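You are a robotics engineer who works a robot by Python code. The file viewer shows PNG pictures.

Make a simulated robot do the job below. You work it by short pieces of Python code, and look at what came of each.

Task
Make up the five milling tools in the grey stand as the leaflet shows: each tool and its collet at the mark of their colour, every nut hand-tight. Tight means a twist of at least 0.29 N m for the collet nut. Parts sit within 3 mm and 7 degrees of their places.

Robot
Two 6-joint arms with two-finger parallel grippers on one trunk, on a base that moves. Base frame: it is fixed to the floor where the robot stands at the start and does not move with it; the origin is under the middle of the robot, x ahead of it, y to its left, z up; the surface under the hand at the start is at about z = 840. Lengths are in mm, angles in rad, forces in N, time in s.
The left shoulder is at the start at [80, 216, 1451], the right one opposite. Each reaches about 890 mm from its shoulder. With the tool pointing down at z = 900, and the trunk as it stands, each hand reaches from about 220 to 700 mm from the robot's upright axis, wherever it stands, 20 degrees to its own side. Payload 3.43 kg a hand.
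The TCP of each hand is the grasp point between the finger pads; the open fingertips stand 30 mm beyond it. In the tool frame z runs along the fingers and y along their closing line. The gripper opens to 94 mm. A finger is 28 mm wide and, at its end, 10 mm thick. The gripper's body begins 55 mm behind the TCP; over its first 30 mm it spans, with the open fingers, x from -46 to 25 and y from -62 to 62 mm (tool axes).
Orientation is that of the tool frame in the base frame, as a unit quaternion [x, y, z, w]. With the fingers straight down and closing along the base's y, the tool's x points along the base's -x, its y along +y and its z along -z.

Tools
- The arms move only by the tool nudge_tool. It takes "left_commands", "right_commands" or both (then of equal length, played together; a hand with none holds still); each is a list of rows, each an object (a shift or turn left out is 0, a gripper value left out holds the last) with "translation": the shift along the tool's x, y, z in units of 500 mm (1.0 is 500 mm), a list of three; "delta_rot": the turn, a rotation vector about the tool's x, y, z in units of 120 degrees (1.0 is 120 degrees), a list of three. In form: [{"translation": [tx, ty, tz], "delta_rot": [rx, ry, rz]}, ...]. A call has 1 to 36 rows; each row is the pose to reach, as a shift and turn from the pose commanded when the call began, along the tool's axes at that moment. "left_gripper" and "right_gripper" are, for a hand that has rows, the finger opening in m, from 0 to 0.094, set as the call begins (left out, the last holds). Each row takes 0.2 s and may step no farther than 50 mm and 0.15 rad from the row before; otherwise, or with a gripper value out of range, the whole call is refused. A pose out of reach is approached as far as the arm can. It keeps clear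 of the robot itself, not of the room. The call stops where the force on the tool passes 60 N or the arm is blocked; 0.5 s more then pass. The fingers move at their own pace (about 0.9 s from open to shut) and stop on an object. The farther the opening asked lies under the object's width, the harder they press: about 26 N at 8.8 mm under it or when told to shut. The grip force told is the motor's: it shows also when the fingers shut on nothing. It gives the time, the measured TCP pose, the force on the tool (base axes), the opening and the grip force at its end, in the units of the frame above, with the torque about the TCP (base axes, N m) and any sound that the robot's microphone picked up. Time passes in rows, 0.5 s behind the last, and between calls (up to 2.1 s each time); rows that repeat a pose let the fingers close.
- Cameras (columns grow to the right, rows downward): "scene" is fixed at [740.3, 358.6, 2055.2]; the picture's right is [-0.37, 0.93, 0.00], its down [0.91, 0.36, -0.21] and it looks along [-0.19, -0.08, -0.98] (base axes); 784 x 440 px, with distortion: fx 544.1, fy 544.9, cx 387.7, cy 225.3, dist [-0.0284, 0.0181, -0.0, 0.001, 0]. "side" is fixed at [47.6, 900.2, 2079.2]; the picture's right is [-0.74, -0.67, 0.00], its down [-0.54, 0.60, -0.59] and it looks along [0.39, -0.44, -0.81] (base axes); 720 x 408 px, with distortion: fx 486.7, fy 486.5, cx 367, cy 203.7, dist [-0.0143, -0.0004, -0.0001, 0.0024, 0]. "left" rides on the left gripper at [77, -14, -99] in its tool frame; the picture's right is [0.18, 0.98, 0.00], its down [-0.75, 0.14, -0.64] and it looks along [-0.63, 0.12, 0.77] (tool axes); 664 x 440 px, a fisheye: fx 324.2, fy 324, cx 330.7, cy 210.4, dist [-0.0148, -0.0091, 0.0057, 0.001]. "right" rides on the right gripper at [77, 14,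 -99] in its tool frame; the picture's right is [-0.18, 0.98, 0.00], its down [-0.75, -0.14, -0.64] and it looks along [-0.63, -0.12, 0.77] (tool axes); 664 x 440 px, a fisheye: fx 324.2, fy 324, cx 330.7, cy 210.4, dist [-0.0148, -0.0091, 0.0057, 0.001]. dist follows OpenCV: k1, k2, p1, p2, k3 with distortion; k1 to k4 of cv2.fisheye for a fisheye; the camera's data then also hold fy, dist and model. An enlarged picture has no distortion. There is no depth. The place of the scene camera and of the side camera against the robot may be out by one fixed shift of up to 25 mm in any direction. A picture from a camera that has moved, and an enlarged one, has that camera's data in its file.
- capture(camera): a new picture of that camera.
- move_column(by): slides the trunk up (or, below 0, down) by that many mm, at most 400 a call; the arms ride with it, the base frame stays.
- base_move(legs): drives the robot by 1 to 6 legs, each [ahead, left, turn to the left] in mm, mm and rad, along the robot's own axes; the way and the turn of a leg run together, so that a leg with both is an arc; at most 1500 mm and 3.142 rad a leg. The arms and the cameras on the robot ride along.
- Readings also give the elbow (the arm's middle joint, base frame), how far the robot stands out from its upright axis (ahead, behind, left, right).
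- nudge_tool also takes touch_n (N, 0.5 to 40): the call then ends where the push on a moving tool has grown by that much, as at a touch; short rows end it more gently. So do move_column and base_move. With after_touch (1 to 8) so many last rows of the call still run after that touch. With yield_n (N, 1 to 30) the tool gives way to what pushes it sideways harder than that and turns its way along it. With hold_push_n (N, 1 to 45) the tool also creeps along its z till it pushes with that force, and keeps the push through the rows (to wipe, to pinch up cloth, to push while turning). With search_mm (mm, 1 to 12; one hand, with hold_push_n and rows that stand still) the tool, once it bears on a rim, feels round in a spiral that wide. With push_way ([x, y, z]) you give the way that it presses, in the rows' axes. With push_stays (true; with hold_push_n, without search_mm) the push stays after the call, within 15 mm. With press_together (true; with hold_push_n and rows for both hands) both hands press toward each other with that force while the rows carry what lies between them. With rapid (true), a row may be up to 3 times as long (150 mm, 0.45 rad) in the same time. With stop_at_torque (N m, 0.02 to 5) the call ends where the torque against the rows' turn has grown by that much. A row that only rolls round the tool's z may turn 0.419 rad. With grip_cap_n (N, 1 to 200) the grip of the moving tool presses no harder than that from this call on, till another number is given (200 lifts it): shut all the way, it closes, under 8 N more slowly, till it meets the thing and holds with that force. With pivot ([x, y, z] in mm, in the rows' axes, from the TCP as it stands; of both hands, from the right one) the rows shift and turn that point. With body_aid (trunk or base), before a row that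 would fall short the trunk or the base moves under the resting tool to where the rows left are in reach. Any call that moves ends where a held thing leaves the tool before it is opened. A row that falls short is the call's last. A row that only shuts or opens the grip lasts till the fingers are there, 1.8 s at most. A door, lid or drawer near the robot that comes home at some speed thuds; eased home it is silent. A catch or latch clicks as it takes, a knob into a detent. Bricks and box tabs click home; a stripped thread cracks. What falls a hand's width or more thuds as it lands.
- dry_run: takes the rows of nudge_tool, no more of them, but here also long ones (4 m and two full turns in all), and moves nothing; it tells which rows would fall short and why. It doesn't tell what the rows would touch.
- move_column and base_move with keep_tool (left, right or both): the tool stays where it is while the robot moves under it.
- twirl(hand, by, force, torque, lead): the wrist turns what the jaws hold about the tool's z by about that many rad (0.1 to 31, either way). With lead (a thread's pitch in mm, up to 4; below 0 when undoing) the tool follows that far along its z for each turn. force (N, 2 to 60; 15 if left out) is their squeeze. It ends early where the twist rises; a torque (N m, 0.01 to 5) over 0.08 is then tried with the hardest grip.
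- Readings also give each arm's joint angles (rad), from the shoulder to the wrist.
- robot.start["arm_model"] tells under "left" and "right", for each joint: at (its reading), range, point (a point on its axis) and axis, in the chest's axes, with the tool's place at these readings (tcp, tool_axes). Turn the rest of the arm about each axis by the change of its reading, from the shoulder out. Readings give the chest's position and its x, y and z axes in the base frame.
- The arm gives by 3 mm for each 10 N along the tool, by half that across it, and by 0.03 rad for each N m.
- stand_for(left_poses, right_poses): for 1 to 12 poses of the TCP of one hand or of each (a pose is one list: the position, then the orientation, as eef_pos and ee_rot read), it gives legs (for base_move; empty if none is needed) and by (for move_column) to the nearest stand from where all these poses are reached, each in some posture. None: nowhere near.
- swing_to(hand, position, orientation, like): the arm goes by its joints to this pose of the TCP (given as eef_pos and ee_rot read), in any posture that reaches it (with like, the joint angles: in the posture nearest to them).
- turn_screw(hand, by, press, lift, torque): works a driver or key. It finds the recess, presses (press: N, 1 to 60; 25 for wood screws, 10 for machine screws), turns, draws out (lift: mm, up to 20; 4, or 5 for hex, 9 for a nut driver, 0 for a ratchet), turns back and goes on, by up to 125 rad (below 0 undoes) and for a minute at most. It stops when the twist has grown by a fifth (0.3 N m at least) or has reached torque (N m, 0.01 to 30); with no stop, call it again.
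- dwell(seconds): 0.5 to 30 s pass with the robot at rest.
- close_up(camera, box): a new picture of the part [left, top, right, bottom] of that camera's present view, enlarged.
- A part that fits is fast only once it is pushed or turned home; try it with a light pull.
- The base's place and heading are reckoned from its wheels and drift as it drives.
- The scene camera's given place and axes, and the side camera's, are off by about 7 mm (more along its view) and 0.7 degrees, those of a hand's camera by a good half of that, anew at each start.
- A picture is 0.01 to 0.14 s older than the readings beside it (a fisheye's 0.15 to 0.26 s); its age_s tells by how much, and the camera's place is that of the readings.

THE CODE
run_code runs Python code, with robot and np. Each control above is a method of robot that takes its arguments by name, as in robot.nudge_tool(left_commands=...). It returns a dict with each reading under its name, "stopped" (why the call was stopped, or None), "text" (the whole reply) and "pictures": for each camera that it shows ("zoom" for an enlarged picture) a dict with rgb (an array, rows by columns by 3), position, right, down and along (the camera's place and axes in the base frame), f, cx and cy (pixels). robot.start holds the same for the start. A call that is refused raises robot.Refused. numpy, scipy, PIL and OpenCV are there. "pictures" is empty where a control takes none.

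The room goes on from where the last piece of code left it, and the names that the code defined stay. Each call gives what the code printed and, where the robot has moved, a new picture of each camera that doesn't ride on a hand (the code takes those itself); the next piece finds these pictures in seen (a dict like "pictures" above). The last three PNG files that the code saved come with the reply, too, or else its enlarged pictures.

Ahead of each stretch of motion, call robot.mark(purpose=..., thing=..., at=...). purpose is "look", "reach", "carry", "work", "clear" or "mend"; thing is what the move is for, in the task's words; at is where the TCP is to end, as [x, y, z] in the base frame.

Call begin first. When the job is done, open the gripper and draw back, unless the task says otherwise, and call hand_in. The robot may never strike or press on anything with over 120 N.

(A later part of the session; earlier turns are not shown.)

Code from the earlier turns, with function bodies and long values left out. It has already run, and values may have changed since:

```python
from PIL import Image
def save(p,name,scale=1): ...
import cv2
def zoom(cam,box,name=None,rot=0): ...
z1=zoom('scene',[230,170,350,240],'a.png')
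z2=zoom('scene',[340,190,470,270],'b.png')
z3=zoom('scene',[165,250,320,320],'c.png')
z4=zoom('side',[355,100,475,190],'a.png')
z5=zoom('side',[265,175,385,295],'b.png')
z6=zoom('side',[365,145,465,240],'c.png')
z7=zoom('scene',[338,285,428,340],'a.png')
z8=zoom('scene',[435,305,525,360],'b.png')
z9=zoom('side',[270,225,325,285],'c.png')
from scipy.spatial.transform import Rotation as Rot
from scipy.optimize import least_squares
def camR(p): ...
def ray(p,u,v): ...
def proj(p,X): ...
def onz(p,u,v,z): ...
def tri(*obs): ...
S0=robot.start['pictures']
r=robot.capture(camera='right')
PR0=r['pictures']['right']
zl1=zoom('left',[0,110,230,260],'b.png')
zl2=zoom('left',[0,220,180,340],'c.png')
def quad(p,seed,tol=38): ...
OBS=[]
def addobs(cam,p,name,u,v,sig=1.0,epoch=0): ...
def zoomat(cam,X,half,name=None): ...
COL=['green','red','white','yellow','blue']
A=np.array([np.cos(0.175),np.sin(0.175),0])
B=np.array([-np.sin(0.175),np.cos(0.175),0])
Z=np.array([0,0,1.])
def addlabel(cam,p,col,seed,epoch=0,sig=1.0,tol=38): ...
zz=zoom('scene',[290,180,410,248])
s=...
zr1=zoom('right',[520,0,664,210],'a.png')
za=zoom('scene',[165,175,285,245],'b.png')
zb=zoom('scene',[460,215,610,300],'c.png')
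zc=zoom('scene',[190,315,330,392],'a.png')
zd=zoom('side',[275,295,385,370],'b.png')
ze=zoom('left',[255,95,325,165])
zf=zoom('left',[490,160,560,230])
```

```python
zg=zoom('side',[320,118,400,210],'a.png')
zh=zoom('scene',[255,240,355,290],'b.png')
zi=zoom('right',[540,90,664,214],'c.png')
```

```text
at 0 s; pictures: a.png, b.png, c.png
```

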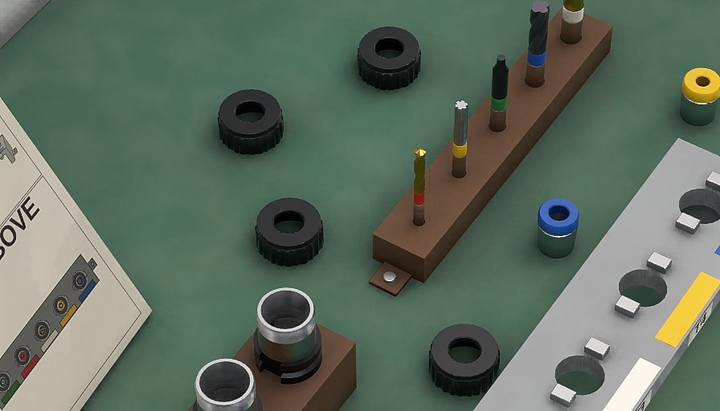

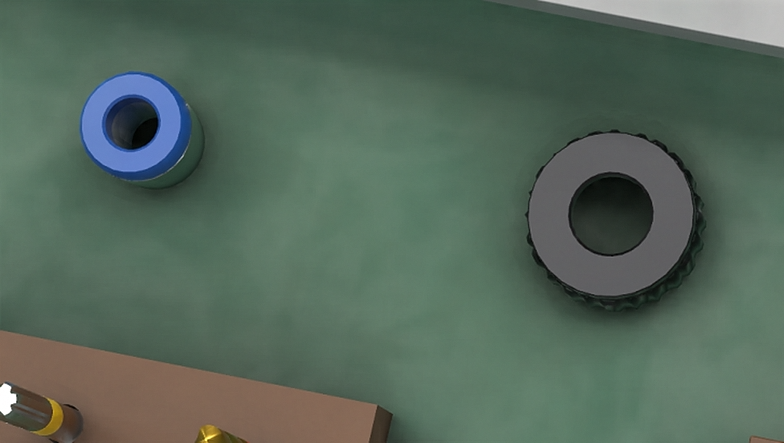

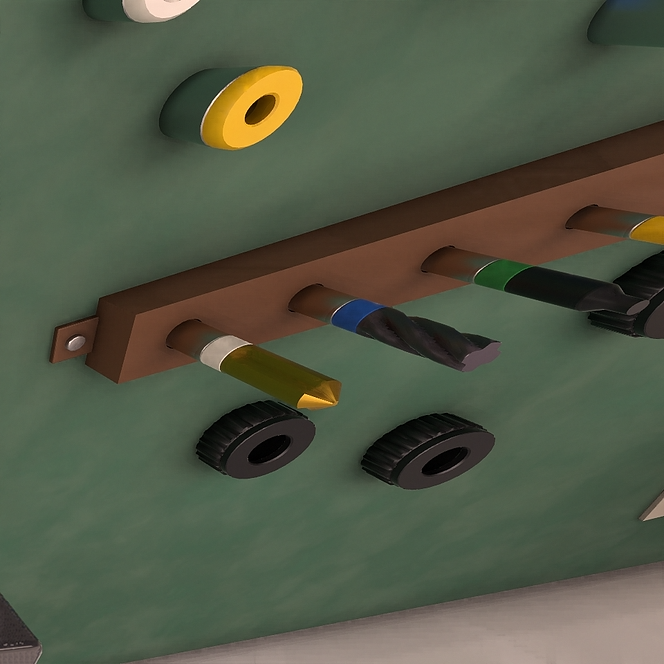

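```python
def AO(name,*l,sig=1.5):
    for cam,p,u,v in l: addobs(cam,p,name,u,v,sig)
AO('col_white',('scene',za,152.5,123.5),('side',z4,562,162),('right',zr1,335,363))
AO('col_yellow',('scene',za,226,319),('side',z4,459,165),('right',zi,262,109))
AO('col_blue',('scene',zh,131.5,122.5),('side',z4,311,299),('right',zr1,648,378),('left',zl2,228,202.5))
AO('col_green',('scene',zb,109,86),('left',ze,322,402))
AO('col_red',('scene',zb,668,346),('side',zd,157,318),('left',zf,1017-664,411))
AO('nut_L',('scene',zb,406,355),('side',zd,253,124))
AO('nut_M',('scene',zh,611,213.5),('side',zg,464,349))
AO('nut_F1',('scene',zc,623,137),('side',zg,289,222),('left',zl2,508,315.5),('right',zr1,616,541))
AO('nut_F2',('scene',zc,377,326),('side',zg,250,112),('left',zl2,480,357),('right',zi,445,461))
AO('nut_F3',('scene',zc,122.5,127.5),('side',zg,389,46),('right',zi,269,449))
AO('tip_white',('scene',z3,47,152),('side',z4,331,38),('right',zi,335,403))
AO('tip_blue',('scene',z3,185,180),('side',z4,292,89),('right',zi,481,356))
AO('tip_green',('scene',z3,323,208),('side',z4,253,141),('right',zi,638,308),('left',zl2,154,348))
AO('tip_yellow',('scene',z3,456,235),('side',z4,212,189),('left',zl2,232,349))
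AO('tip_red',('scene',z3,590,260),('side',z4,171,235),('left',zl2,304,358))
AO('h1',('scene',z7,229,196),('side',z5,423,46),('left',zl2,545,355))
AO('h2',('scene',z7,505,250),('side',z5,377,99))
AO('h4',('scene',z8,278,199),('side',z9,379,90))
AO('h5',('scene',z8,558,255),('side',z9,271,220))
AO('scr_h5',('scene',z8,661,292),('side',z5,202,384))
AO('scr_t',('scene',z3,722,297),('side',z4,139,365),('left',zl2,461,247))
AO('hole_blue',('scene',z1,229,216),('side',z6,453,82))
AO('hole_yellow',('scene',z1,481,264),('side',z6,396,162),('left',zl2,90,123))
AO('hole_white',('scene',z1,735,312),('side',z6,334,246),('left',zl2,263,125))
AO('hole_red',('scene',z2,276,206),('side',z6,269,336),('left',zl2,435,128))
AO('hole_green',('scene',z2,501,249))
AO('trk_c0',('scene',z3,699,237),('side',z4,174,345),('left',zl2,437,226+0)) if False else None
CAMS=['scene','side','left','right']
HOLD=['h1','h2','h3','h4','h5']
def unpack(x,names,nep):
    d={c:x[6*i:6*i+6] for i,c in enumerate(CAMS)}; sh=x[24:27]; st=x[27:37]; ep=np.vstack([np.zeros((1,3)),x[37:37+3*nep].reshape(-1,3)])
    pts=dict(zip(names,x[37+3*nep:].reshape(-1,3))); return d,sh,st,ep,pts
def standpt(st,name):
    a=np.array([np.cos(st[3]),np.sin(st[3]),0]); b=np.array([-a[1],a[0],0]); t=name.split('_'); c=st[:3]+b*(2-COL.index(t[1]))*st[4]
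    if t[0]=='hole': return c
    return c+a*(st[5]+(int(t[2][0])-.5)*st[6])+b*(st[8]+(int(t[2][1])-.5)*st[7])+Z*st[9]
def epT(e):
    return Rot.from_rotvec([0,0,e[2]]).as_matrix(),np.array([e[0],e[1],0.])
PIV=np.array([550.,170,0])
def campose(o,d,sh,ep):
    dd=d[o['cam']]; P=o['P']+o['R']@dd[:3]; R=o['R']@Rot.from_rotvec(dd[3:]).as_matrix()
    if o['cam'] in('scene','side'): P=P+sh
    elif o['epoch']:
        Re,te=epT(ep[o['epoch']]); P=Re@(P-PIV)+PIV+te; R=Re@R
    return P,R
EXTRA=[]
def BA(verbose=True):
    global CAL,PT,ST
    nep=max(o['epoch'] for o in OBS)
    names=sorted({o['name'] for o in OBS if not o['name'].startswith(('lab_','hole_','tool:'))})
    x0=np.zeros(37+3*nep+3*len(names)); x0[27:37]=[550,175,893,0.175,90,-35,17,70,0,0.2]
    for i,n in enumerate(names):
        oo=[o for o in OBS if o['name']==n]; M=np.eye(3)*1e-6; b=M@np.array([600,200,880.]); M[2,2]+=1e-3; b[2]+=0.88
        for o in oo:
            dv=o['R']@o['d']; Q=np.eye(3)-np.outer(dv,dv); M+=Q; b+=Q@o['P']
        x0[37+3*nep+3*i:40+3*nep+3*i]=np.linalg.solve(M,b)
    def res(x,det=False):
        d,sh,st,ep,pts=unpack(x,names,nep); r=[]; cache={}
        for o in OBS:
            k=(o['cam'],o['epoch'],o['P'].tobytes())
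            if k not in cache: cache[k]=campose(o,d,sh,ep)
            P,R=cache[k]; n=o['name']
            X=standpt(st,n) if n.startswith(('lab_','hole_')) else pts[n]
            c=(X-P)@R; dist=np.linalg.norm(c); e=c/dist-o['d']/np.linalg.norm(o['d'])
            s=np.hypot(o['sig'],o.get('mm',0.15)/dist)
            r.append(e/s if not det else e*dist)
        if det: return r
        r=list(np.concatenate(r))
        for c in CAMS:
            k=1 if c in('scene','side') else 0.55
            r+=list(d[c][:3]/(np.array([4,4,7])*k))+list(d[c][3:]/(0.008*k))
        r+=list(sh/14)+[(st[4]-90)/0.3,(st[9]-0.2)/0.2,st[8]/0.2]
        for e in ep[1:]: r+=list(e/[8,8,0.02])
        for grp in ['col_','nut_','h','scr_']:
            zs=[pts[n][2] for n in names if n.startswith(grp)]
            r+=list((np.array(zs)-np.mean(zs))/0.15) if zs else []
        for n in names: r.append((pts[n][2]-880)/500)
        for f in EXTRA: r+=list(np.atleast_1d(f(d,sh,st,ep,pts)))
        return np.array(r)
    s=least_squares(res,x0,loss='soft_l1',f_scale=1.5,x_scale='jac')
    d,sh,st,ep,pts=unpack(s.x,names,nep); CAL=dict(d=d,sh=sh,ep=ep); ST=st; PT=dict(pts)
    for c in COL: PT['hole_'+c]=standpt(st,'hole_'+c)
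    cov=np.linalg.pinv(s.jac.T@s.jac); sd=np.sqrt(np.diag(cov))
    if verbose:
        for i,c in enumerate(CAMS): print(c,d[c][:3],np.degrees(d[c][3:]),'sd',sd[6*i:6*i+3],np.degrees(sd[6*i+3:6*i+6]))
        print('shift',sh,'stand',st[:3],np.degrees(st[3]),st[4:],'sd',sd[27:30],'ep',ep[1:]*[1,1,57.3])
        e=res(s.x,True)
        print('worst',sorted([(round(float(np.linalg.norm(a)),1),o['cam'],o['name']) for a,o in zip(e,OBS)])[::-1][:8])
        print('rms',{c:round(float(np.sqrt(np.mean([a@a for a,o in zip(e,OBS) if o['cam']==c]))),2) for c in CAMS})
BA()
for k,v in PT.items(): print(k,v)
```

```text
scene [-2.44  1.36 -2.14] [-0.07 -0.07  0.54] sd [3.88 3.66 4.93] [0.25 0.18 0.17]
side [-0.59  3.15 -4.79] [ 0.48 -0.15 -0.16] sd [3.52 4.03 5.5 ] [0.15 0.18 0.19]
left [ 0.87 -0.43 -3.53] [-0.02 -0.19 -0.29] sd [2.2  1.9  3.74] [0.19 0.14 0.15]
right [-0.82  0.56  3.92] [-0.08 -0.1   0.08] sd [2.17 1.96 3.86] [0.23 0.22 0.2 ]
shift [ 6.94 18.03 -1.11] stand [544.39 190.21 904.6 ] 9.865399517599748 [ 89.18 -35.43  16.26  69.01  -0.09   0.24] sd [2.76 2.05 3.26] ep []
worst [(2.8, 'side', 'h1'), (1.8, 'right', 'nut_F1'), (1.6, 'left', 'h1'), (1.4, 'left', 'nut_F2'), (1.3, 'left', 'col_blue'), (1.2, 'right', 'col_blue'), (1.1, 'left', 'hole_yellow'), (1.0, 'left', 'nut_F1')]
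rms {'scene': 0.17, 'side': 0.64, 'left': 0.66, 'right': 0.83}
col_blue [664.6   63.69 870.05]
col_green [454.61 479.32 870.05]
col_red [475.71 734.51 870.05]
col_white [ 611.93 -168.97  870.05]
col_yellow [ 667.58 -113.86  870.06]
h1 [710.26 301.64 937.88]
h2 [697.92 371.57 937.89]
h4 [673.98 511.22 937.92]
h5 [661.72 581.22 937.91]
nut_F1 [813.7  194.88 856.58]
nut_F2 [913.14 134.34 856.57]
nut_F3 [880.41  11.13 856.59]
nut_L [516.18 635.86 856.58]
nut_M [638.8  197.76 856.59]
scr_h5 [653.26 628.34 840.78]
scr_t [732.24 173.9  840.77]
tip_blue [768.79 -33.8  940.24]
tip_green [759.    22.06 935.  ]
tip_red [739.08 134.07 940.33]
tip_white [778.51 -89.53 945.87]
tip_yellow [749.53  77.54 934.7 ]
hole_green [513.83 365.93 904.6 ]
hole_red [529.11 278.07 904.6 ]
hole_white [544.39 190.21 904.6 ]
hole_yellow [559.67 102.34 904.6 ]
hole_blue [574.95  14.48 904.6 ]
at 0 s; pictures: none, as the robot has not moved
```

```python
EPOCH=0
def cal(p,cam,epoch=None):
    R=camR(p); U,_,Vt=np.linalg.svd(R)
    P,R2=campose(dict(cam=cam,P=np.array(p['position'],float),R=U@Vt,epoch=EPOCH if epoch is None else epoch),CAL['d'],CAL['sh'],CAL['ep'])
    q=dict(p); q.update(position=P,right=R2[:,0],down=R2[:,1],along=R2[:,2]); return q
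def dist2(p,a,b,z): return round(float(np.linalg.norm(onz(p,*a,z)-onz(p,*b,z))),1)
c7=cal(z7,'scene'); print('holder top outer',dist2(c7,(428,250),(582,250),938),'inner',dist2(c7,(441,250),(569,250),938),'flange',dist2(c7,(504,166),(504,349),900))
ch=cal(zh,'scene'); print('collet outer',dist2(ch,(136,71),(136,180),867),'hole',dist2(ch,(104,122),(160,122),870),'nut top',dist2(ch,(528,213),(694,213),857),'nut hole',dist2(ch,(569,213),(653,213),857),'nut ribs',dist2(ch,(526,220),(704,220),848))
c1=cal(z1,'scene'); print('hole',dist2(c1,(433,264),(529,264),904.6),'key w',dist2(c1,(417,225),(409,267),910),'key l',dist2(c1,(397,246),(427,251),910))
c5=cal(z5,'side'); c8=cal(z8,'scene'); c9=cal(z9,'side'); c4=cal(z4,'side'); c3=cal(z3,'scene'); c6=cal(z6,'side')
print('rack corners',tri((c8,669,160),(c9,301,389)),tri((c8,633,406),(c9,173,314)),tri((c7,133,62),(c5,478,68)))
print('tool rack',tri((c3,699,237),(c4,174,345)),tri((c3,676,340),(c4,122,323)),tri((c3,72,115),(c4,367,109)))
print('key',tri((c1,412,247),(c6,412,135)),tri((c1,545,273),(c6,381,179)))
print('stand corner',tri((c1,58,316),(c6,431,16)),tri((c1,122,66),(c6,538,65)))
def zat(p,u,v,xy):
    o,d=ray(p,u,v); t=((np.array(xy[:2])-o[:2])@d[:2])/(d[:2]@d[:2]); return (o+t*d)[2].round(1)
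zs=zoom('side',[368,104,418,172],'a.png')
zt=zoom('side',[180,150,250,215],'b.png')
zu=zoom('scene',[405,380,500,425],'c.png',180)
```

```text
holder top outer 38.8 inner 32.3 flange 47.1
collet outer 31.2 hole 15.8 nut top 47.2 nut hole 23.9 nut ribs 50.9
hole 33.1 key w 15.0 key l 10.5
rack corners (array([623.55, 610.  , 885.93]), [0.3, 0.3]) (array([687.02, 621.46, 885.25]), [0.1, 0.1]) (array([684.38, 260.64, 884.37]), [0.7, 0.7])
tool rack (array([712.39, 158.46, 864.72]), [0.1, 0.1]) (array([756.76, 165.25, 859.5 ]), [0.2, 0.2]) (array([ 761.94, -122.37,  860.15]), [0.0, 0.0])
key (array([563.58,  79.53, 910.67]), [0.1, 0.1]) (array([555.49, 125.34, 909.41]), [0.1, 0.1])
stand corner (array([628.13, -26.67, 903.94]), [0.6, 0.6]) (array([538.95, -42.24, 903.2 ]), [0.2, 0.2])
at 0 s; pictures: a.png, b.png, c.png
```

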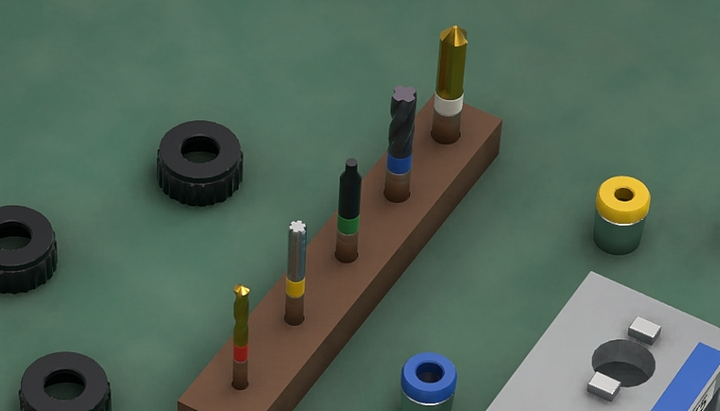

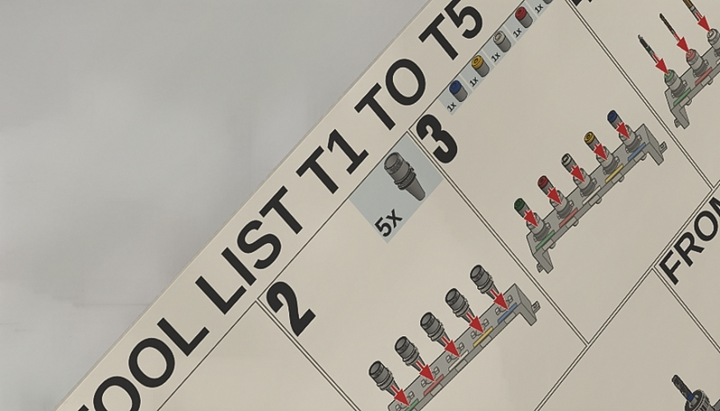

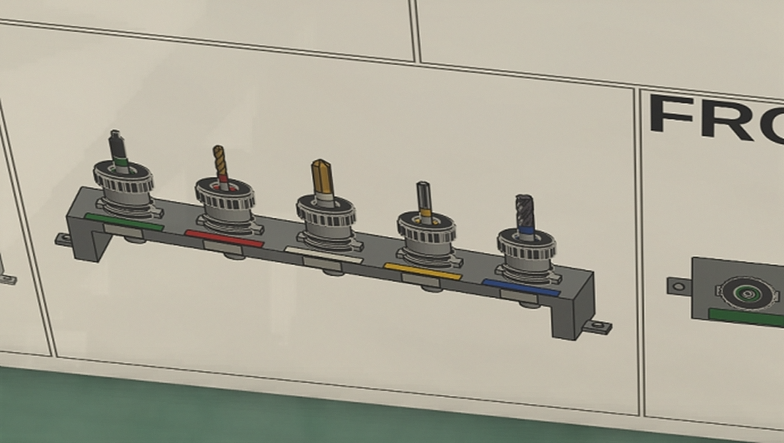

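```python
TH=ST[3]; A=np.array([np.cos(TH),np.sin(TH),0]); B=np.array([-A[1],A[0],0]); O=np.array([*ST[:2],0])
PT['h3']=(PT['h2']+PT['h4'])/2
def ab(X): return np.array([(X-O)@A,(X-O)@B])
L1,L2=364.3,319.7
def marg(r,h):
    D=np.hypot(r,h); m1=(L1+L2-D)
    if m1<=0: return m1
    g=np.arctan2(r,h); al=np.arccos((L1**2+D*D-L2**2)/(2*L1*D)); be=np.arccos((L2**2+D*D-L1**2)/(2*L2*D))
    a=g-al; b=g+be; q2=a-0.102; q4=b+0.117-q2
    return min(m1,(2.007-(q2+q4))*320,(2.566-q4)*320)
def pm(base,zs,hand,p,z):
    a0,b0,th=base; s=1 if hand=='L' else -1
    sh=np.array([a0+80*np.cos(th)-s*215.6*np.sin(th),b0+80*np.sin(th)+s*215.6*np.cos(th)])
    return marg(np.linalg.norm(p-sh),zs-z-205)
H={c:ab(PT['hole_'+c]) for c in COL}
ph={}
ph['hold']=[('L',ab(PT[h]),z) for h in HOLD for z in(936,1000)]+[('L',H[c],z) for c in COL for z in(955,1015)]
ph['col']=[('L' if c in('green','red') else 'R',p,z) for c in COL for p,z in[(ab(PT['col_'+c]),890),(H[c],1028),(H[c],985)]]
ph['tool']=[('R',p,z) for c in COL for p,z in[(ab(PT['tip_'+c]),914),(H[c],1053),(H[c],1000)]]
ph['nutL']=[('L',p,z) for n,c in[('nut_L','green'),('nut_M','red')] for p,z in[(ab(PT[n]),868),(H[c],1075),(H[c],980)]]
best=[]
for a0 in range(-600,-380,10):
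  for b0 in range(-200,160,20):
    for th in(-0.17,0,0.17):
      ms={k:max((min(pm((a0,b0,th),zs,*q) for q in v),zs) for zs in range(1380,1505,10)) for k,v in ph.items()}
      best.append((min(ms[k][0] for k in('hold','col','tool')),a0,b0,th,{k:(round(m),z) for k,(m,z) in ms.items()}))
best.sort(key=lambda t:-t[0])
for b in best[:12]: print(b)
print({k:ab(v).round() for k,v in PT.items()}, ab(np.zeros(3)))
for h in (200,230,250,270,300,350,400): print(h,[(r,round(marg(r,h))) for r in range(200,680,40)])
```

```text
(np.float64(-11.625260270332234), -430, 20, -0.17, {'hold': (17, 1500), 'col': (3, 1500), 'tool': (-12, 1500), 'nutL': (-46, 1500)})
(np.float64(-12.666072078851158), -460, -20, 0, {'hold': (4, 1480), 'col': (11, 1500), 'tool': (-13, 1500), 'nutL': (-35, 1500)})
(np.float64(-12.816885206323718), -420, -20, -0.17, {'hold': (17, 1500), 'col': (3, 1500), 'tool': (-13, 1500), 'nutL': (-47, 1500)})
(np.float64(-13.06759643782911), -450, -60, 0, {'hold': (2, 1480), 'col': (-1, 1490), 'tool': (-13, 1500), 'nutL': (-38, 1500)})
(np.float64(-13.238658993062842), -460, 0, 0, {'hold': (5, 1490), 'col': (11, 1500), 'tool': (-13, 1500), 'nutL': (-35, 1500)})
(np.float64(-13.437118044403633), -410, -60, -0.17, {'hold': (17, 1500), 'col': (3, 1500), 'tool': (-13, 1500), 'nutL': (-47, 1500)})
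(np.float64(-13.510756217003319), -420, 0, -0.17, {'hold': (17, 1500), 'col': (3, 1500), 'tool': (-14, 1500), 'nutL': (-47, 1500)})
(np.float64(-13.563686738623204), -460, 20, 0, {'hold': (5, 1480), 'col': (11, 1500), 'tool': (-14, 1500), 'nutL': (-34, 1500)})
(np.float64(-13.649404784857495), -460, 40, 0, {'hold': (5, 1480), 'col': (11, 1500), 'tool': (-14, 1500), 'nutL': (-33, 1500)})
(np.float64(-13.711813976418767), -400, -80, -0.17, {'hold': (17, 1500), 'col': (3, 1500), 'tool': (-14, 1500), 'nutL': (-48, 1500)})
(np.float64(-13.95479576821458), -420, 20, -0.17, {'hold': (17, 1500), 'col': (3, 1500), 'tool': (-14, 1500), 'nutL': (-47, 1500)})
(np.float64(-13.961950275993473), -440, -80, 0, {'hold': (1, 1480), 'col': (-5, 1490), 'tool': (-14, 1500), 'nutL': (-39, 1500)})
{'col_blue': array([  97., -145.]), 'col_green': array([-39., 300.]), 'col_red': array([ 26., 548.]), 'col_white': array([   5., -365.]), 'col_yellow': array([  69., -321.]), 'h1': array([183.,  81.]), 'h2': array([182., 152.]), 'h4': array([183., 294.]), 'h5': array([183., 365.]), 'nut_F1': array([266., -42.]), 'nut_F2': array([ 354., -118.]), 'nut_F3': array([ 300., -234.]), 'nut_L': array([ 49., 444.]), 'nut_M': array([94., -9.]), 'scr_h5': array([182., 413.]), 'scr_t': array([182., -48.]), 'tip_blue': array([ 183., -259.]), 'tip_green': array([ 183., -202.]), 'tip_red': array([182., -89.]), 'tip_white': array([ 183., -316.]), 'tip_yellow': array([ 183., -146.]), 'hole_green': array([  0., 178.]), 'hole_red': array([ 0., 89.]), 'hole_white': array([0., 0.]), 'hole_yellow': array([ -0., -89.]), 'hole_blue': array([  -0., -178.]), 'h3': array([183., 223.])} [-568.93  -94.12]
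200 [(200, -60), (240, -69), (280, -71), (320, -67), (360, -60), (400, -49), (440, -35), (480, -16), (520, 6), (560, 34), (600, 52), (640, 13)]
230 [(200, -23), (240, -33), (280, -36), (320, -35), (360, -30), (400, -20), (440, -7), (480, 10), (520, 32), (560, 61), (600, 41), (640, 4)]
250 [(200, 1), (240, -9), (280, -14), (320, -14), (360, -10), (400, -1), (440, 12), (480, 29), (520, 50), (560, 71), (600, 34), (640, -3)]
270 [(200, 24), (240, 13), (280, 7), (320, 7), (360, 10), (400, 18), (440, 31), (480, 47), (520, 69), (560, 62), (600, 26), (640, -11)]
300 [(200, 57), (240, 45), (280, 39), (320, 37), (360, 40), (400, 48), (440, 59), (480, 75), (520, 84), (560, 49), (600, 13), (640, -23)]
350 [(200, 108), (240, 97), (280, 90), (320, 88), (360, 90), (400, 97), (440, 108), (480, 90), (520, 57), (560, 24), (600, -11), (640, -45)]
400 [(200, 157), (240, 146), (280, 140), (320, 138), (360, 140), (400, 118), (440, 89), (480, 59), (520, 28), (560, -4), (600, -37), (640, -71)]
at 0 s; pictures: none, as the robot has not moved
```

```python
cs=cal(S0['scene'],'scene'); cd=cal(S0['side'],'side')
print('edge',[ab(onz(cs,u,v,837)).round() for u,v in[(91,131),(637,234),(240,157)]])
zx=zoom('scene',[260,0,460,200],'a.png'); zy=zoom('side',[430,180,720,408],'b.png'); zw=zoom('side',[400,60,560,260],'c.png')
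```

```text
edge [array([-109., -652.]), array([-109.,  657.]), array([-114., -281.])]
at 0 s; pictures: a.png, b.png, c.png
```

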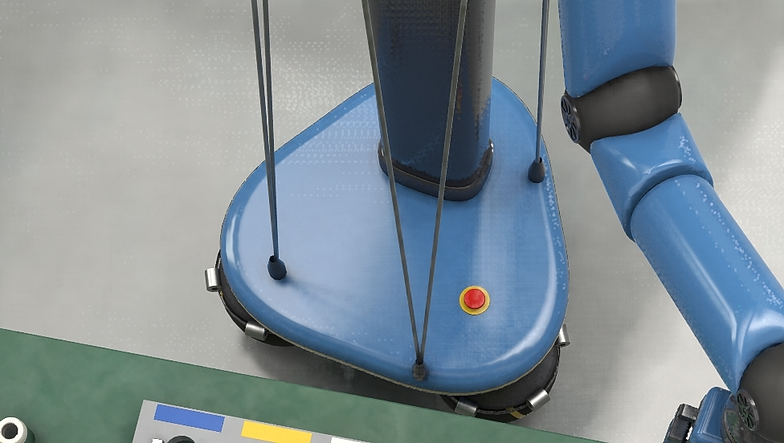

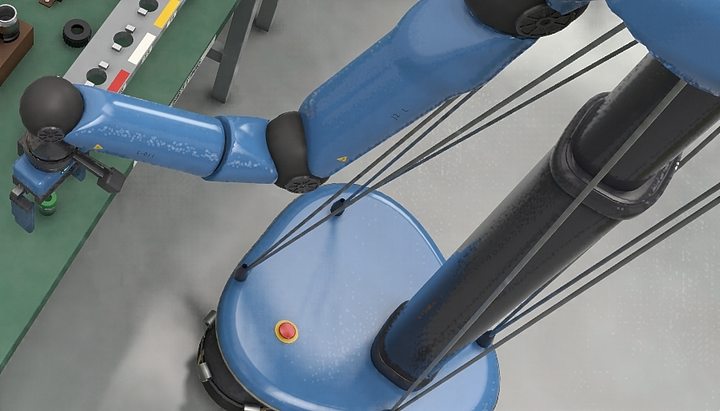

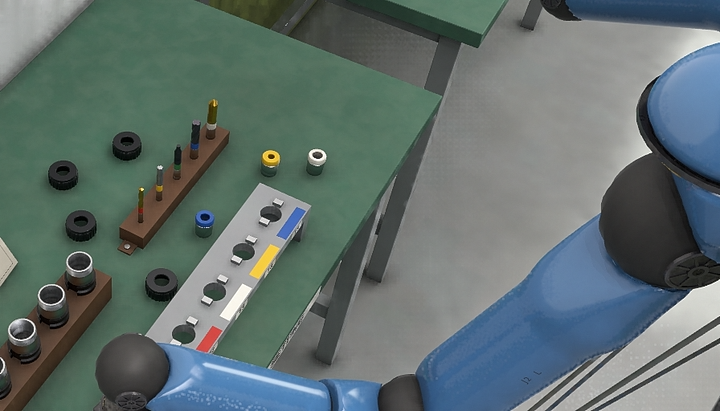

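```python
cx_=cal(zx,'scene'); cy_=cal(zy,'side')
print(tri((cx_,420,366),(cy_,243,268)),tri((cx_,276,262),(cy_,339,204)),tri((cx_,474,298),(cy_,287,330)))
# stay as the meet of two planes
def plane(p,a,b):
    o,d1=ray(p,*a); _,d2=ray(p,*b); n=np.cross(d1,d2); return n,n@o
for sa,sb in[((420,366),(365,0)),((420,366),(466,0))]:
  for ta,tb in[((243,268),(625,25)),((243,268),(636,43))]:
    n1,c1_=plane(cx_,sa,sb); n2,c2_=plane(cy_,ta,tb)
    print([np.linalg.solve(np.array([n1,n2,Z]),[c1_,c2_,z]).round() for z in(780,840,1300)])
for a0 in(-390,-370,-350):
    base=(a0,0,0)
    print(a0,{k:round(min(pm(base,1500,*q) for q in v)) for k,v in ph.items()},[(n,[round(pm(base,zs,'R',ab(PT[n]),868)) for zs in(1250,1300,1350,1400)]) for n in('nut_F1','nut_F2','nut_F3')])
```

```text
(array([225.13, 111.63, 294.84]), [0.8, 0.8]) (array([ 149.79, -157.97,  297.25]), [2.2, 2.2]) (array([ 82.19, 147.32, 265.8 ]), [0.8, 0.8])
[array([ 87.,  24., 780.]), array([ 70.,  14., 840.]), array([ -61.,  -69., 1300.])]
[array([ 69.,  14., 780.]), array([ 50.,   2., 840.]), array([ -98.,  -90., 1300.])]
[array([115., 119., 780.]), array([101., 119., 840.]), array([  -4.,  126., 1300.])]
[array([104., 116., 780.]), array([ 89., 116., 840.]), array([ -26.,  120., 1300.])]
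-390 {'hold': 17, 'col': 3, 'tool': -23, 'nutL': -47} [('nut_F1', [53, 41, 21, -1]), ('nut_F2', [-10, -24, -42, -62]), ('nut_F3', [48, 33, 13, -9])]
-370 {'hold': 17, 'col': 3, 'tool': -23, 'nutL': -48} [('nut_F1', [34, 59, 39, 16]), ('nut_F2', [9, -5, -24, -45]), ('nut_F3', [42, 51, 32, 9])]
-350 {'hold': 17, 'col': 3, 'tool': -23, 'nutL': -47} [('nut_F1', [18, 61, 56, 32]), ('nut_F2', [28, 13, -5, -27]), ('nut_F3', [24, 67, 50, 26])]
at 0 s; pictures: none, as the robot has not moved
```

```python
last=robot.start
def keep(r):
    global last
    last=r; return r
def pose(h): return np.array(last[h+'_eef_pos'],float),Rot.from_quat(last[h+'_ee_rot'])
def show(r=None,h=None):
    r=r or last
    for hh in([h] if h else['left','right']):
        R=Rot.from_quat(r[hh+'_ee_rot']).as_matrix()
        print(hh,'t',r['t'],'pos',r[hh+'_eef_pos'],'yaw',round(float(np.degrees(np.arctan2(-R[0,1],R[1,1]))),2),'z',R[:,2].round(4).tolist(),'F',r[hh+'_wrist_force'],'T',r[hh+'_ft_torque'],'gap',r[hh+'_finger_gap'],'grip',r[hh+'_grasp_force'],'q',r[hh+'_joint angles'],'stopped',r['stopped'])
robot.mark(purpose='reach',thing='tool holders',at=[float(PT['h1'][0]),float(PT['h1'][1]),938.])
r=keep(robot.move_column(by=53)); print(r['text'])
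tgt=O-350*A; x0,y0,h0=r['robot x, y, heading']; dth=TH-h0
# an arc: way and turn run together
dw=Rot.from_rotvec([0,0,-h0]).apply(tgt-np.array([x0,y0,0]))
s,c=np.sin(dth)/dth,(1-np.cos(dth))/dth
leg=np.linalg.solve([[s,-c],[c,s]],dw[:2]); print(leg,dth)
r=keep(robot.base_move(legs=[[float(leg[0]),float(leg[1]),float(dth)]])); print(r['text'],tgt)
```

```text
t: 1.2
left_eef_pos: [413.0, 507.9, 1052.7]
left_ee_rot: [0.0, 1.0, 0.0, 0.0]
left_wrist_force: [0.1, -0.5, 0.4]
left_ft_torque: [-0.02, -0.03, 0.02]
left_finger_gap: 94.2
left_grasp_force: 0.1
left_joint angles: [0.717, 0.281, 0.0, 1.696, 0.0, -1.979, -0.717]
left_elbow: [183.4, 303.4, 1164.8]
right_eef_pos: [663.7, -426.2, 1139.2]
right_ee_rot: [-0.001, 1.0, 0.0, 0.0]
right_wrist_force: [0.1, 1.2, 0.1]
right_ft_torque: [-0.03, -0.01, 0.0]
right_finger_gap: 94.0
right_grasp_force: 0.2
right_joint angles: [0.346, 0.881, 0.0, 0.941, 0.0, -1.822, -0.346]
right_elbow: [363.6, -317.5, 1303.4]
trunk travel left (down, up): [-836.0, 4.0]
robot x, y, heading: [-1.3, -1.4, 0.005]
stands out: [713.0, 332.0, 569.0, 488.0]
chest position: [-0.4, -0.8, 1503.3]
chest axes: [[1.0, 0.0, -0.0005], [0.0, 1.0, 0.0], [0.0005, 0.0, 1.0]]
[211.97 113.48] 0.16718370360677587
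t: 4.1
left_eef_pos: [518.6, 695.1, 1053.0]
left_ee_rot: [-0.082, 0.997, 0.0, 0.0]
left_wrist_force: [0.4, -0.3, -0.2]
left_ft_torque: [0.03, 0.02, 0.01]
left_finger_gap: 94.2
left_grasp_force: 0.0
left_joint angles: [0.717, 0.281, 0.0, 1.698, 0.0, -1.979, -0.717]
left_elbow: [323.5, 456.9, 1165.1]
right_eef_pos: [917.7, -184.7, 1141.1]
right_ee_rot: [-0.082, 0.997, 0.001, 0.0]
right_wrist_force: [-0.1, 0.8, 0.0]
right_ft_torque: [0.0, -0.01, -0.02]
right_finger_gap: 94.0
right_grasp_force: 0.1
right_joint angles: [0.346, 0.881, 0.0, 0.941, 0.0, -1.824, -0.346]
right_elbow: [607.3, -123.9, 1301.1]
trunk travel left (down, up): [-835.0, 5.0]
robot x, y, heading: [195.9, 131.7, 0.167]
stands out: [711.0, 392.0, 568.0, 489.0]
chest position: [192.6, 126.5, 1503.7]
chest axes: [[0.9866, 0.1632, 0.0006], [-0.1632, 0.9866, 0.0007], [-0.0005, -0.0008, 1.0]] [199.57 130.24   0.  ]
at 4 s; pictures: scene, side
```

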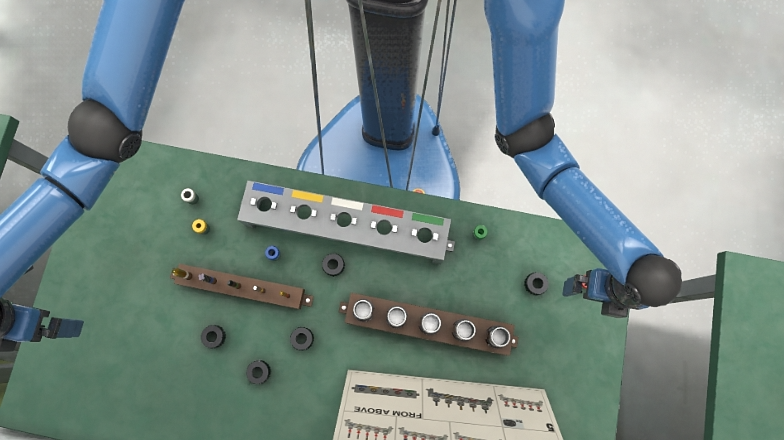

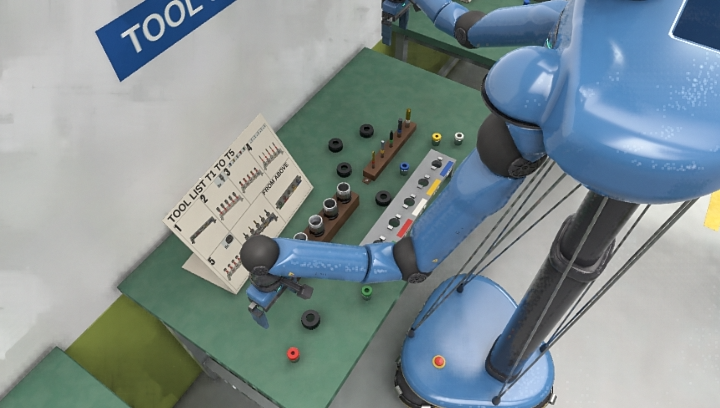

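```python
PL1=robot.capture(camera='left')['pictures']['left']; PR1=robot.capture(camera='right')['pictures']['right']
save(PL1,'a.png',1.5); save(PR1,'b.png',1.5)
r=robot.capture(camera='left'); print(r['text'][:600]); print(PL1['position'],r['pictures']['left']['position'])
```

```text
taken
[ 444.7  667.9 1152.3] [ 444.7  667.9 1152.3]
at 4 s; pictures: a.png, b.png
```

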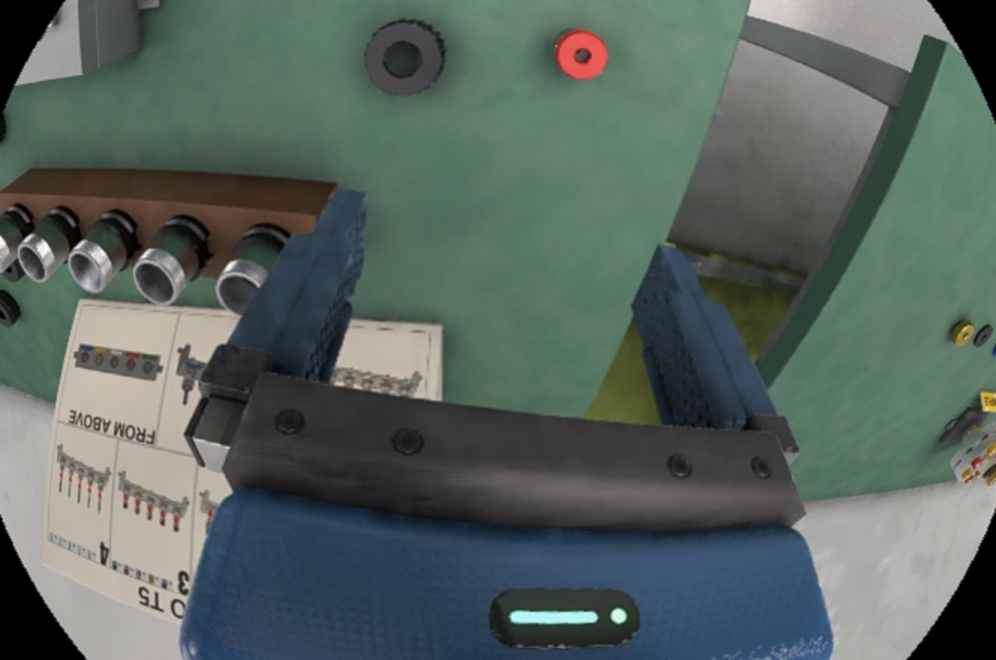

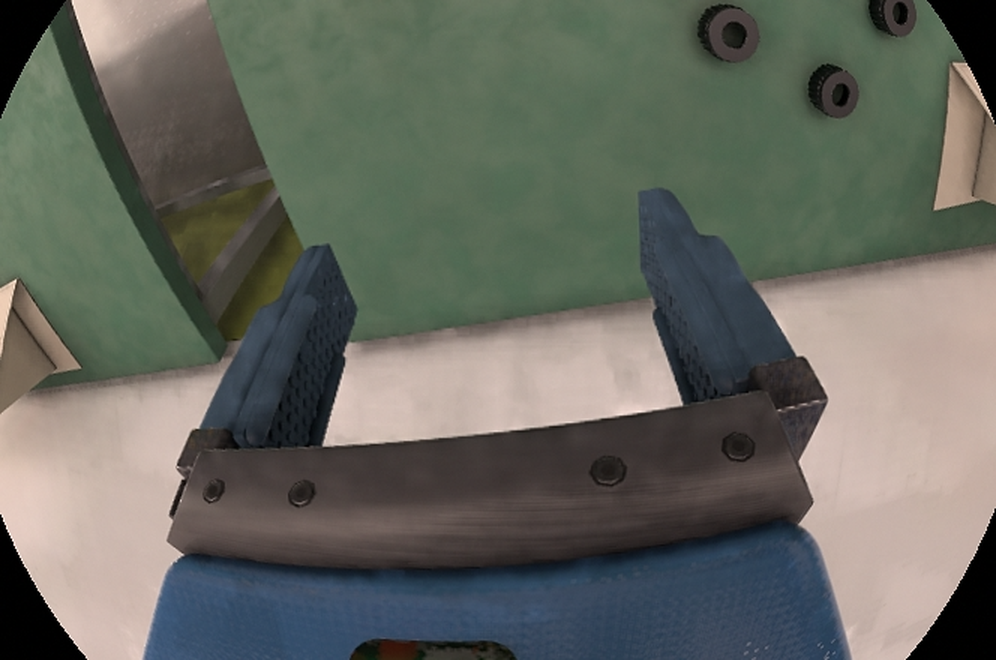

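```python
fl1=zoom('left',[160,115,280,265]); fl2=zoom('left',[400,150,520,300])
Image.fromarray(np.hstack([fl1['rgb'],fl2['rgb']])).save('a.png'); print(fl1['rgb'].shape)
fr1=zoom('right',[140,150,260,300]); fr2=zoom('right',[400,115,520,265])
Image.fromarray(np.hstack([fr1['rgb'],fr2['rgb']])).save('b.png')
s1=zoom('side',[235,270,305,335]); s2=zoom('scene',[0,290,100,350]); s3=zoom('scene',[555,260,645,320])
Image.fromarray(np.vstack([np.pad(s1['rgb'],((0,0),(0,64),(0,0))),s2['rgb'],s3['rgb']])).save('c.png')
```

```text
(664, 664, 3)
at 4 s; pictures: a.png, b.png, c.png
```

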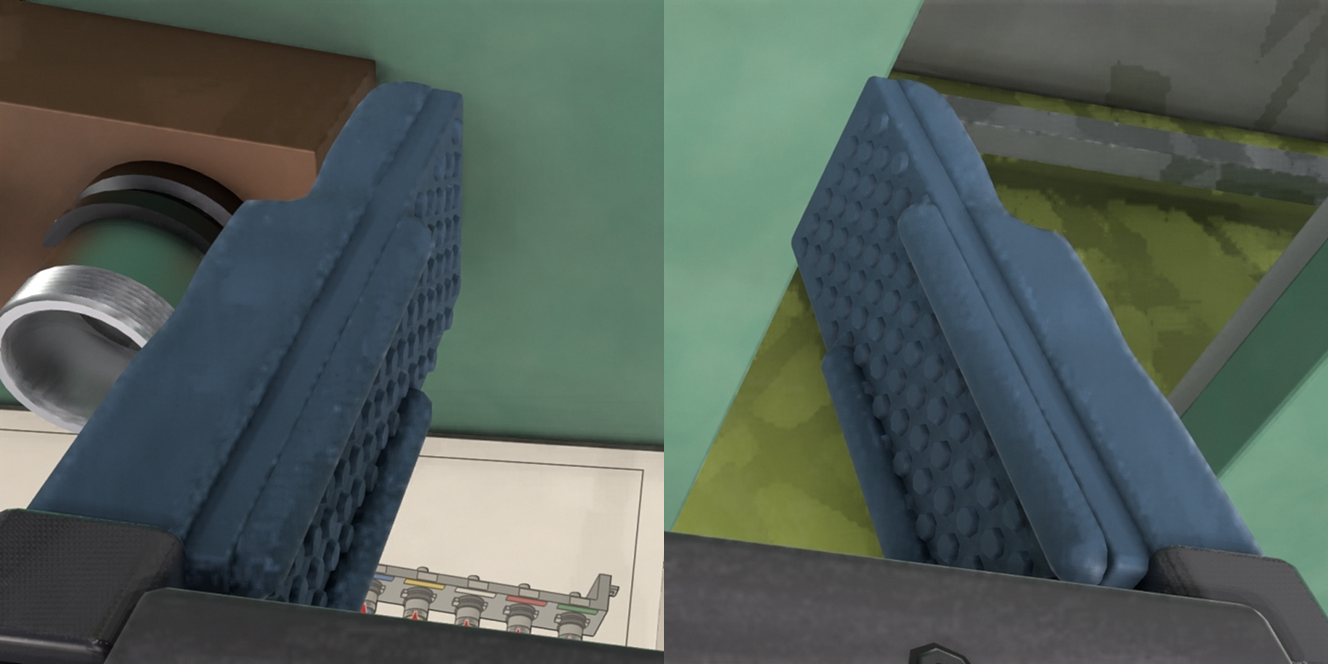

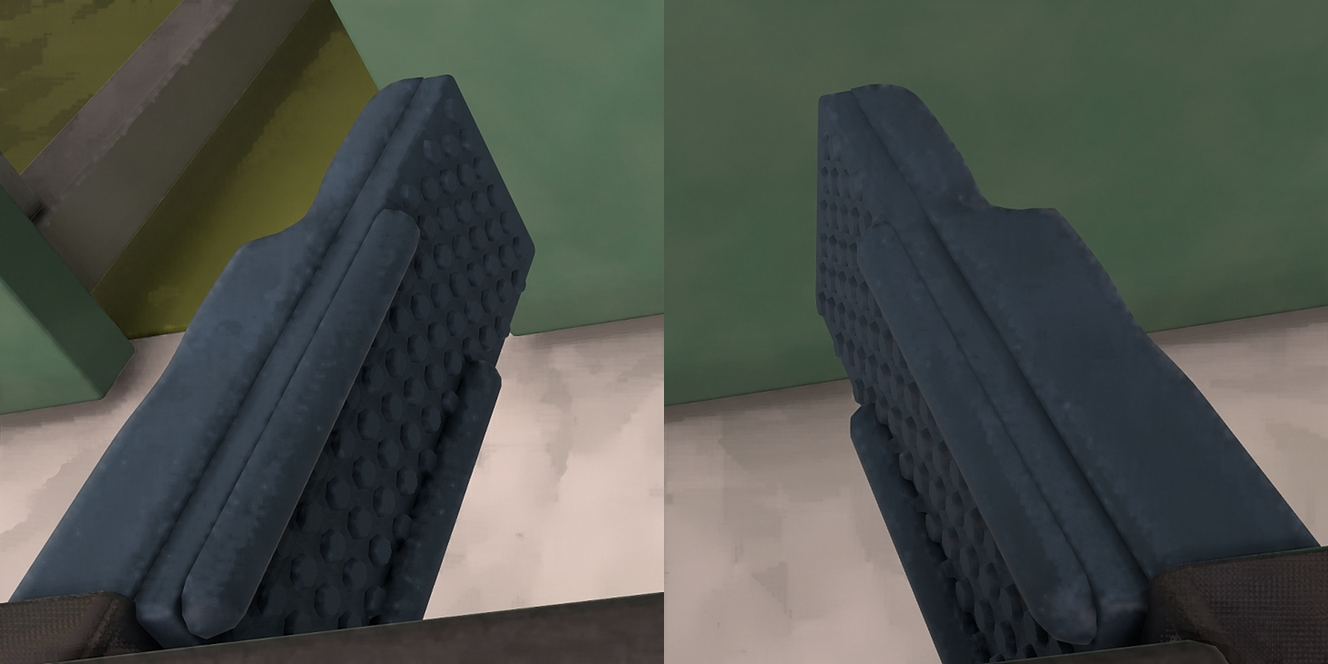

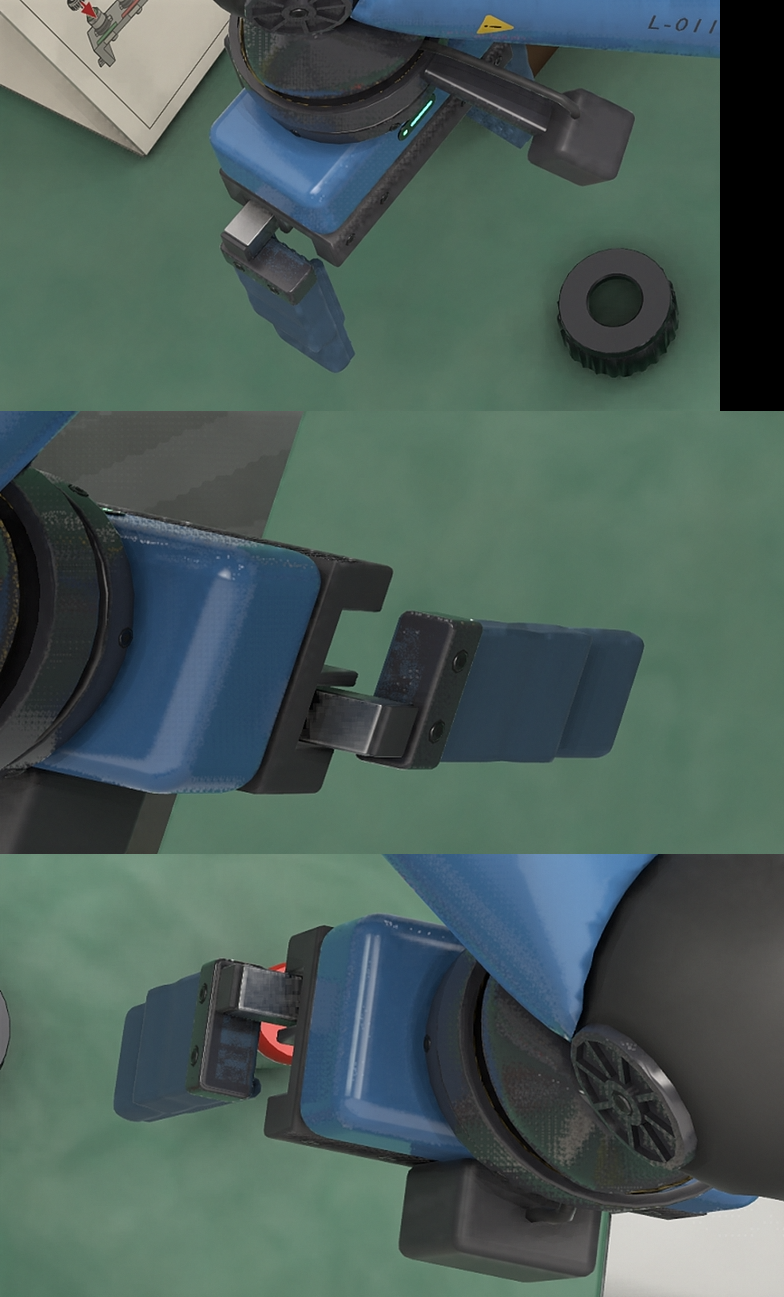

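```python
def mount(h,p,r=None):
    r=r or last; Pt=np.array(r[h+'_eef_pos']); Rt=Rot.from_quat(r[h+'_ee_rot']).as_matrix()
    return Rt.T@(p['position']-Pt),Rt.T@camR(p)
for h,p in(('left',PL1),('right',PR1)):
    m=mount(h,p); print(h,m[0],m[1].T.round(4).tolist()); m=mount(h,S0[h],robot.start); print(h,m[0],m[1].T.round(4).tolist())
def tool_ray(h,p,u,v):
    o,d=ray(p,u,v); Pt,Rt=pose(h); return Rt.inv().apply(o-Pt),Rt.inv().apply(d)
def ony(h,p,u,v,y):
    o,d=tool_ray(h,p,u,v); return o+d*(y-o[1])/d[1]
def onzt(h,p,u,v,z):
    o,d=tool_ray(h,p,u,v); return o+d*(z-o[2])/d[2]
for h,p,u,v,y in[('left',fl1,461,93,-47),('left',fl1,461,290,-47),('left',fl2,870-664,76,47),('left',fl2,791-664,243,47),('right',fr1,453,75,-47),('right',fr1,535,251,-47),('right',fr2,819-664,96,47),('right',fr2,816-664,305,47)]:
    print(h,ony(h,p,u,v,y),onzt(h,p,u,v,30))
```

```text
left [ 77.35 -14.76 -99.3 ] [[0.1835, 0.983, 0.0029], [-0.7523, 0.1423, -0.6432], [-0.6327, 0.1158, 0.7656]]
left [ 77.4  -12.8  -99.26] [[0.1844, 0.9828, -0.0018], [-0.7554, 0.1406, -0.64], [-0.6289, 0.1194, 0.7684]]
right [ 77.22  14.3  -97.98] [[-0.1848, 0.9828, 0.0012], [-0.7535, -0.1409, -0.6421], [-0.6309, -0.1195, 0.7667]]
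right [  78.07   14.36 -100.  ] [[-0.1856, 0.9826, 0.0016], [-0.7541, -0.1413, -0.6413], [-0.63, -0.1202, 0.7673]]
left [ -2.24 -47.    54.27] [ 10.34 -41.9   30.  ]
left [-34.3  -47.    55.28] [-16.04 -41.73  30.  ]
left [13.54 47.   22.66] [ 9.7  50.71 30.  ]
left [-11.5   47.    22.51] [-16.96  50.8   30.  ]
right [ 16.33 -47.    19.7 ] [ 11.   -52.37  30.  ]
right [ -8.8  -47.    18.98] [-16.9  -52.78  30.  ]
right [ 6.22 47.   39.71] [11.23 44.69 30.  ]
right [-24.65  47.    40.02] [-17.26  44.63  30.  ]
at 4 s; pictures: none, as the robot has not moved
```

```python
def orth(M):
    U,_,Vt=np.linalg.svd(M); return U@Vt
MNT={'left':(np.array([77.4,-14.3,-99.2]),orth(np.array([[0.1843,0.9829,0],[-0.7540,0.1414,-0.6415],[-0.6305,0.1182,0.7671]]).T)),
     'right':(np.array([77.4,14.3,-99.2]),orth(np.array([[-0.1843,0.9829,0],[-0.7540,-0.1414,-0.6415],[-0.6305,-0.1182,0.7671]]).T))}
def snap(h): return robot.capture(camera=h)['pictures'][h]
def tcp_of(h,p):
    tm,Rm=MNT[h]; Rt=orth(camR(p))@Rm.T; return np.array(p['position'])-Rt@tm,Rot.from_matrix(Rt)
def here(h): return tcp_of(h,snap(h))
def RD(yaw,tilt=0.):
    """fingers down, turned by yaw about z; tilt swings the fingertips away from the camera's side"""
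    return Rot.from_rotvec([0,0,yaw])*Rot.from_rotvec([0,-tilt,0])*Rot.from_quat([0,1,0,0])
def W(a,b,z): return O+a*A+b*B+z*Z
def path(P0,R0,wps,vmax=42,acc=14,rad=40,wmax=0.12,vend=0):
    Ps=[np.array(P0,float)]+[np.array(w[0],float) for w in wps]; Rs=[R0]
    for w in wps: Rs.append(w[1] if len(w)>1 and w[1] is not None else Rs[-1])
    rv=[(R0.inv()*R).as_rotvec() for R in Rs]; k=vmax/wmax
    Q=[np.r_[p,k*r] for p,r in zip(Ps,rv)]
    pts=[Q[0]]
    for i in range(1,len(Q)-1):
        la,lb=np.linalg.norm(Q[i]-Q[i-1]),np.linalg.norm(Q[i+1]-Q[i]); rr=wps[i-1][2] if len(wps[i-1])>2 else rad
        da=min(rr,la*(0.5 if i>1 else 0.9)); db=min(rr,lb*(0.5 if i<len(Q)-2 else 0.9))
        a=Q[i]+(Q[i-1]-Q[i])*da/max(la,1e-9); b=Q[i]+(Q[i+1]-Q[i])*db/max(lb,1e-9)
        for t in np.linspace(0,1,15): pts.append((1-t)**2*a+2*t*(1-t)*Q[i]+t*t*b)
    pts.append(Q[-1]); pts=np.array(pts)
    s=np.r_[0,np.cumsum(np.linalg.norm(np.diff(pts,axis=0),axis=1))]; L=s[-1]
    for n in range(1,200):
        v=np.minimum(np.minimum((np.arange(n)+0.7)*acc,(n-np.arange(n)-0.4)*acc+vend),vmax)
        if v.sum()>=L: break
    ss=np.cumsum(v)*L/v.sum()
    X=np.stack([np.interp(ss,s,pts[:,j]) for j in range(6)],1)
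    return [(x[:3],R0*Rot.from_rotvec(x[3:]/k)) for x in X]
def torows(P0,R0,poses):
    return [dict(translation=(R0.inv().apply(p-P0)/500).tolist(),delta_rot=((R0.inv()*R).as_rotvec()/np.radians(120)).tolist()) for p,R in poses]
def go(h,wps,grip=None,frm=None,hold=0,dry=False,quiet=False,pk={},**kw):
    P0,R0=frm or here(h); rows=torows(P0,R0,path(P0,R0,wps,**pk)); rows+=[rows[-1]]*hold
    args={h+'_commands':rows}
    if dry: return robot.dry_run(**args)['text']
    if grip is not None: args[h+'_gripper']=grip/1000
    r=keep(robot.nudge_tool(**args,**kw))
    if not quiet: show(r,h)
    return r
def mark(purpose,thing,at): robot.mark(purpose=purpose,thing=thing,at=[round(float(x),1) for x in at])
zl=dict(a=zoom('left',[220,0,320,100]),b=zoom('left',[350,0,430,80]),c=zoom('left',[0,110,190,230]))
zr=dict(a=zoom('right',[455,0,625,100]))
print(here('left')[0],here('right')[0])
T=W(120,290,1020)
print(go('left',[(T,RD(TH))],dry=True))
mark('reach','first tool holder',[*PT['h1'][:2],938])
go('left',[(T,RD(TH))],grip=56)
PL2=snap('left'); p,R=tcp_of('left',PL2); print(p-T,(RD(TH).inv()*R).as_rotvec()*1000)
Image.fromarray(np.hstack([zl['a']['rgb'],zl['b']['rgb']])).save('a.png'); Image.fromarray(np.hstack([zl['c']['rgb'],zr['a']['rgb']])).save('b.png'); save(PL2,'c.png',1.5)
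```

```text
[ 519.06  694.4  1053.28] [ 917.95 -184.82 1139.94]
every row is in reach
left t 6.1 pos [615.3, 498.8, 1018.6] yaw 9.87 z [-0.0045, 0.0056, -1.0] F [-0.3, -0.3, 0.1] T [-0.03, -0.01, 0.01] gap 56.0 grip 0.0 q [0.197, 0.155, 0.0, 1.758, -0.007, -1.915, -0.19] stopped None
[ 2.36  1.86 -1.79] [-6.34  3.65 -1.8 ]
at 6 s; pictures: scene, side, a.png, b.png, c.png
```

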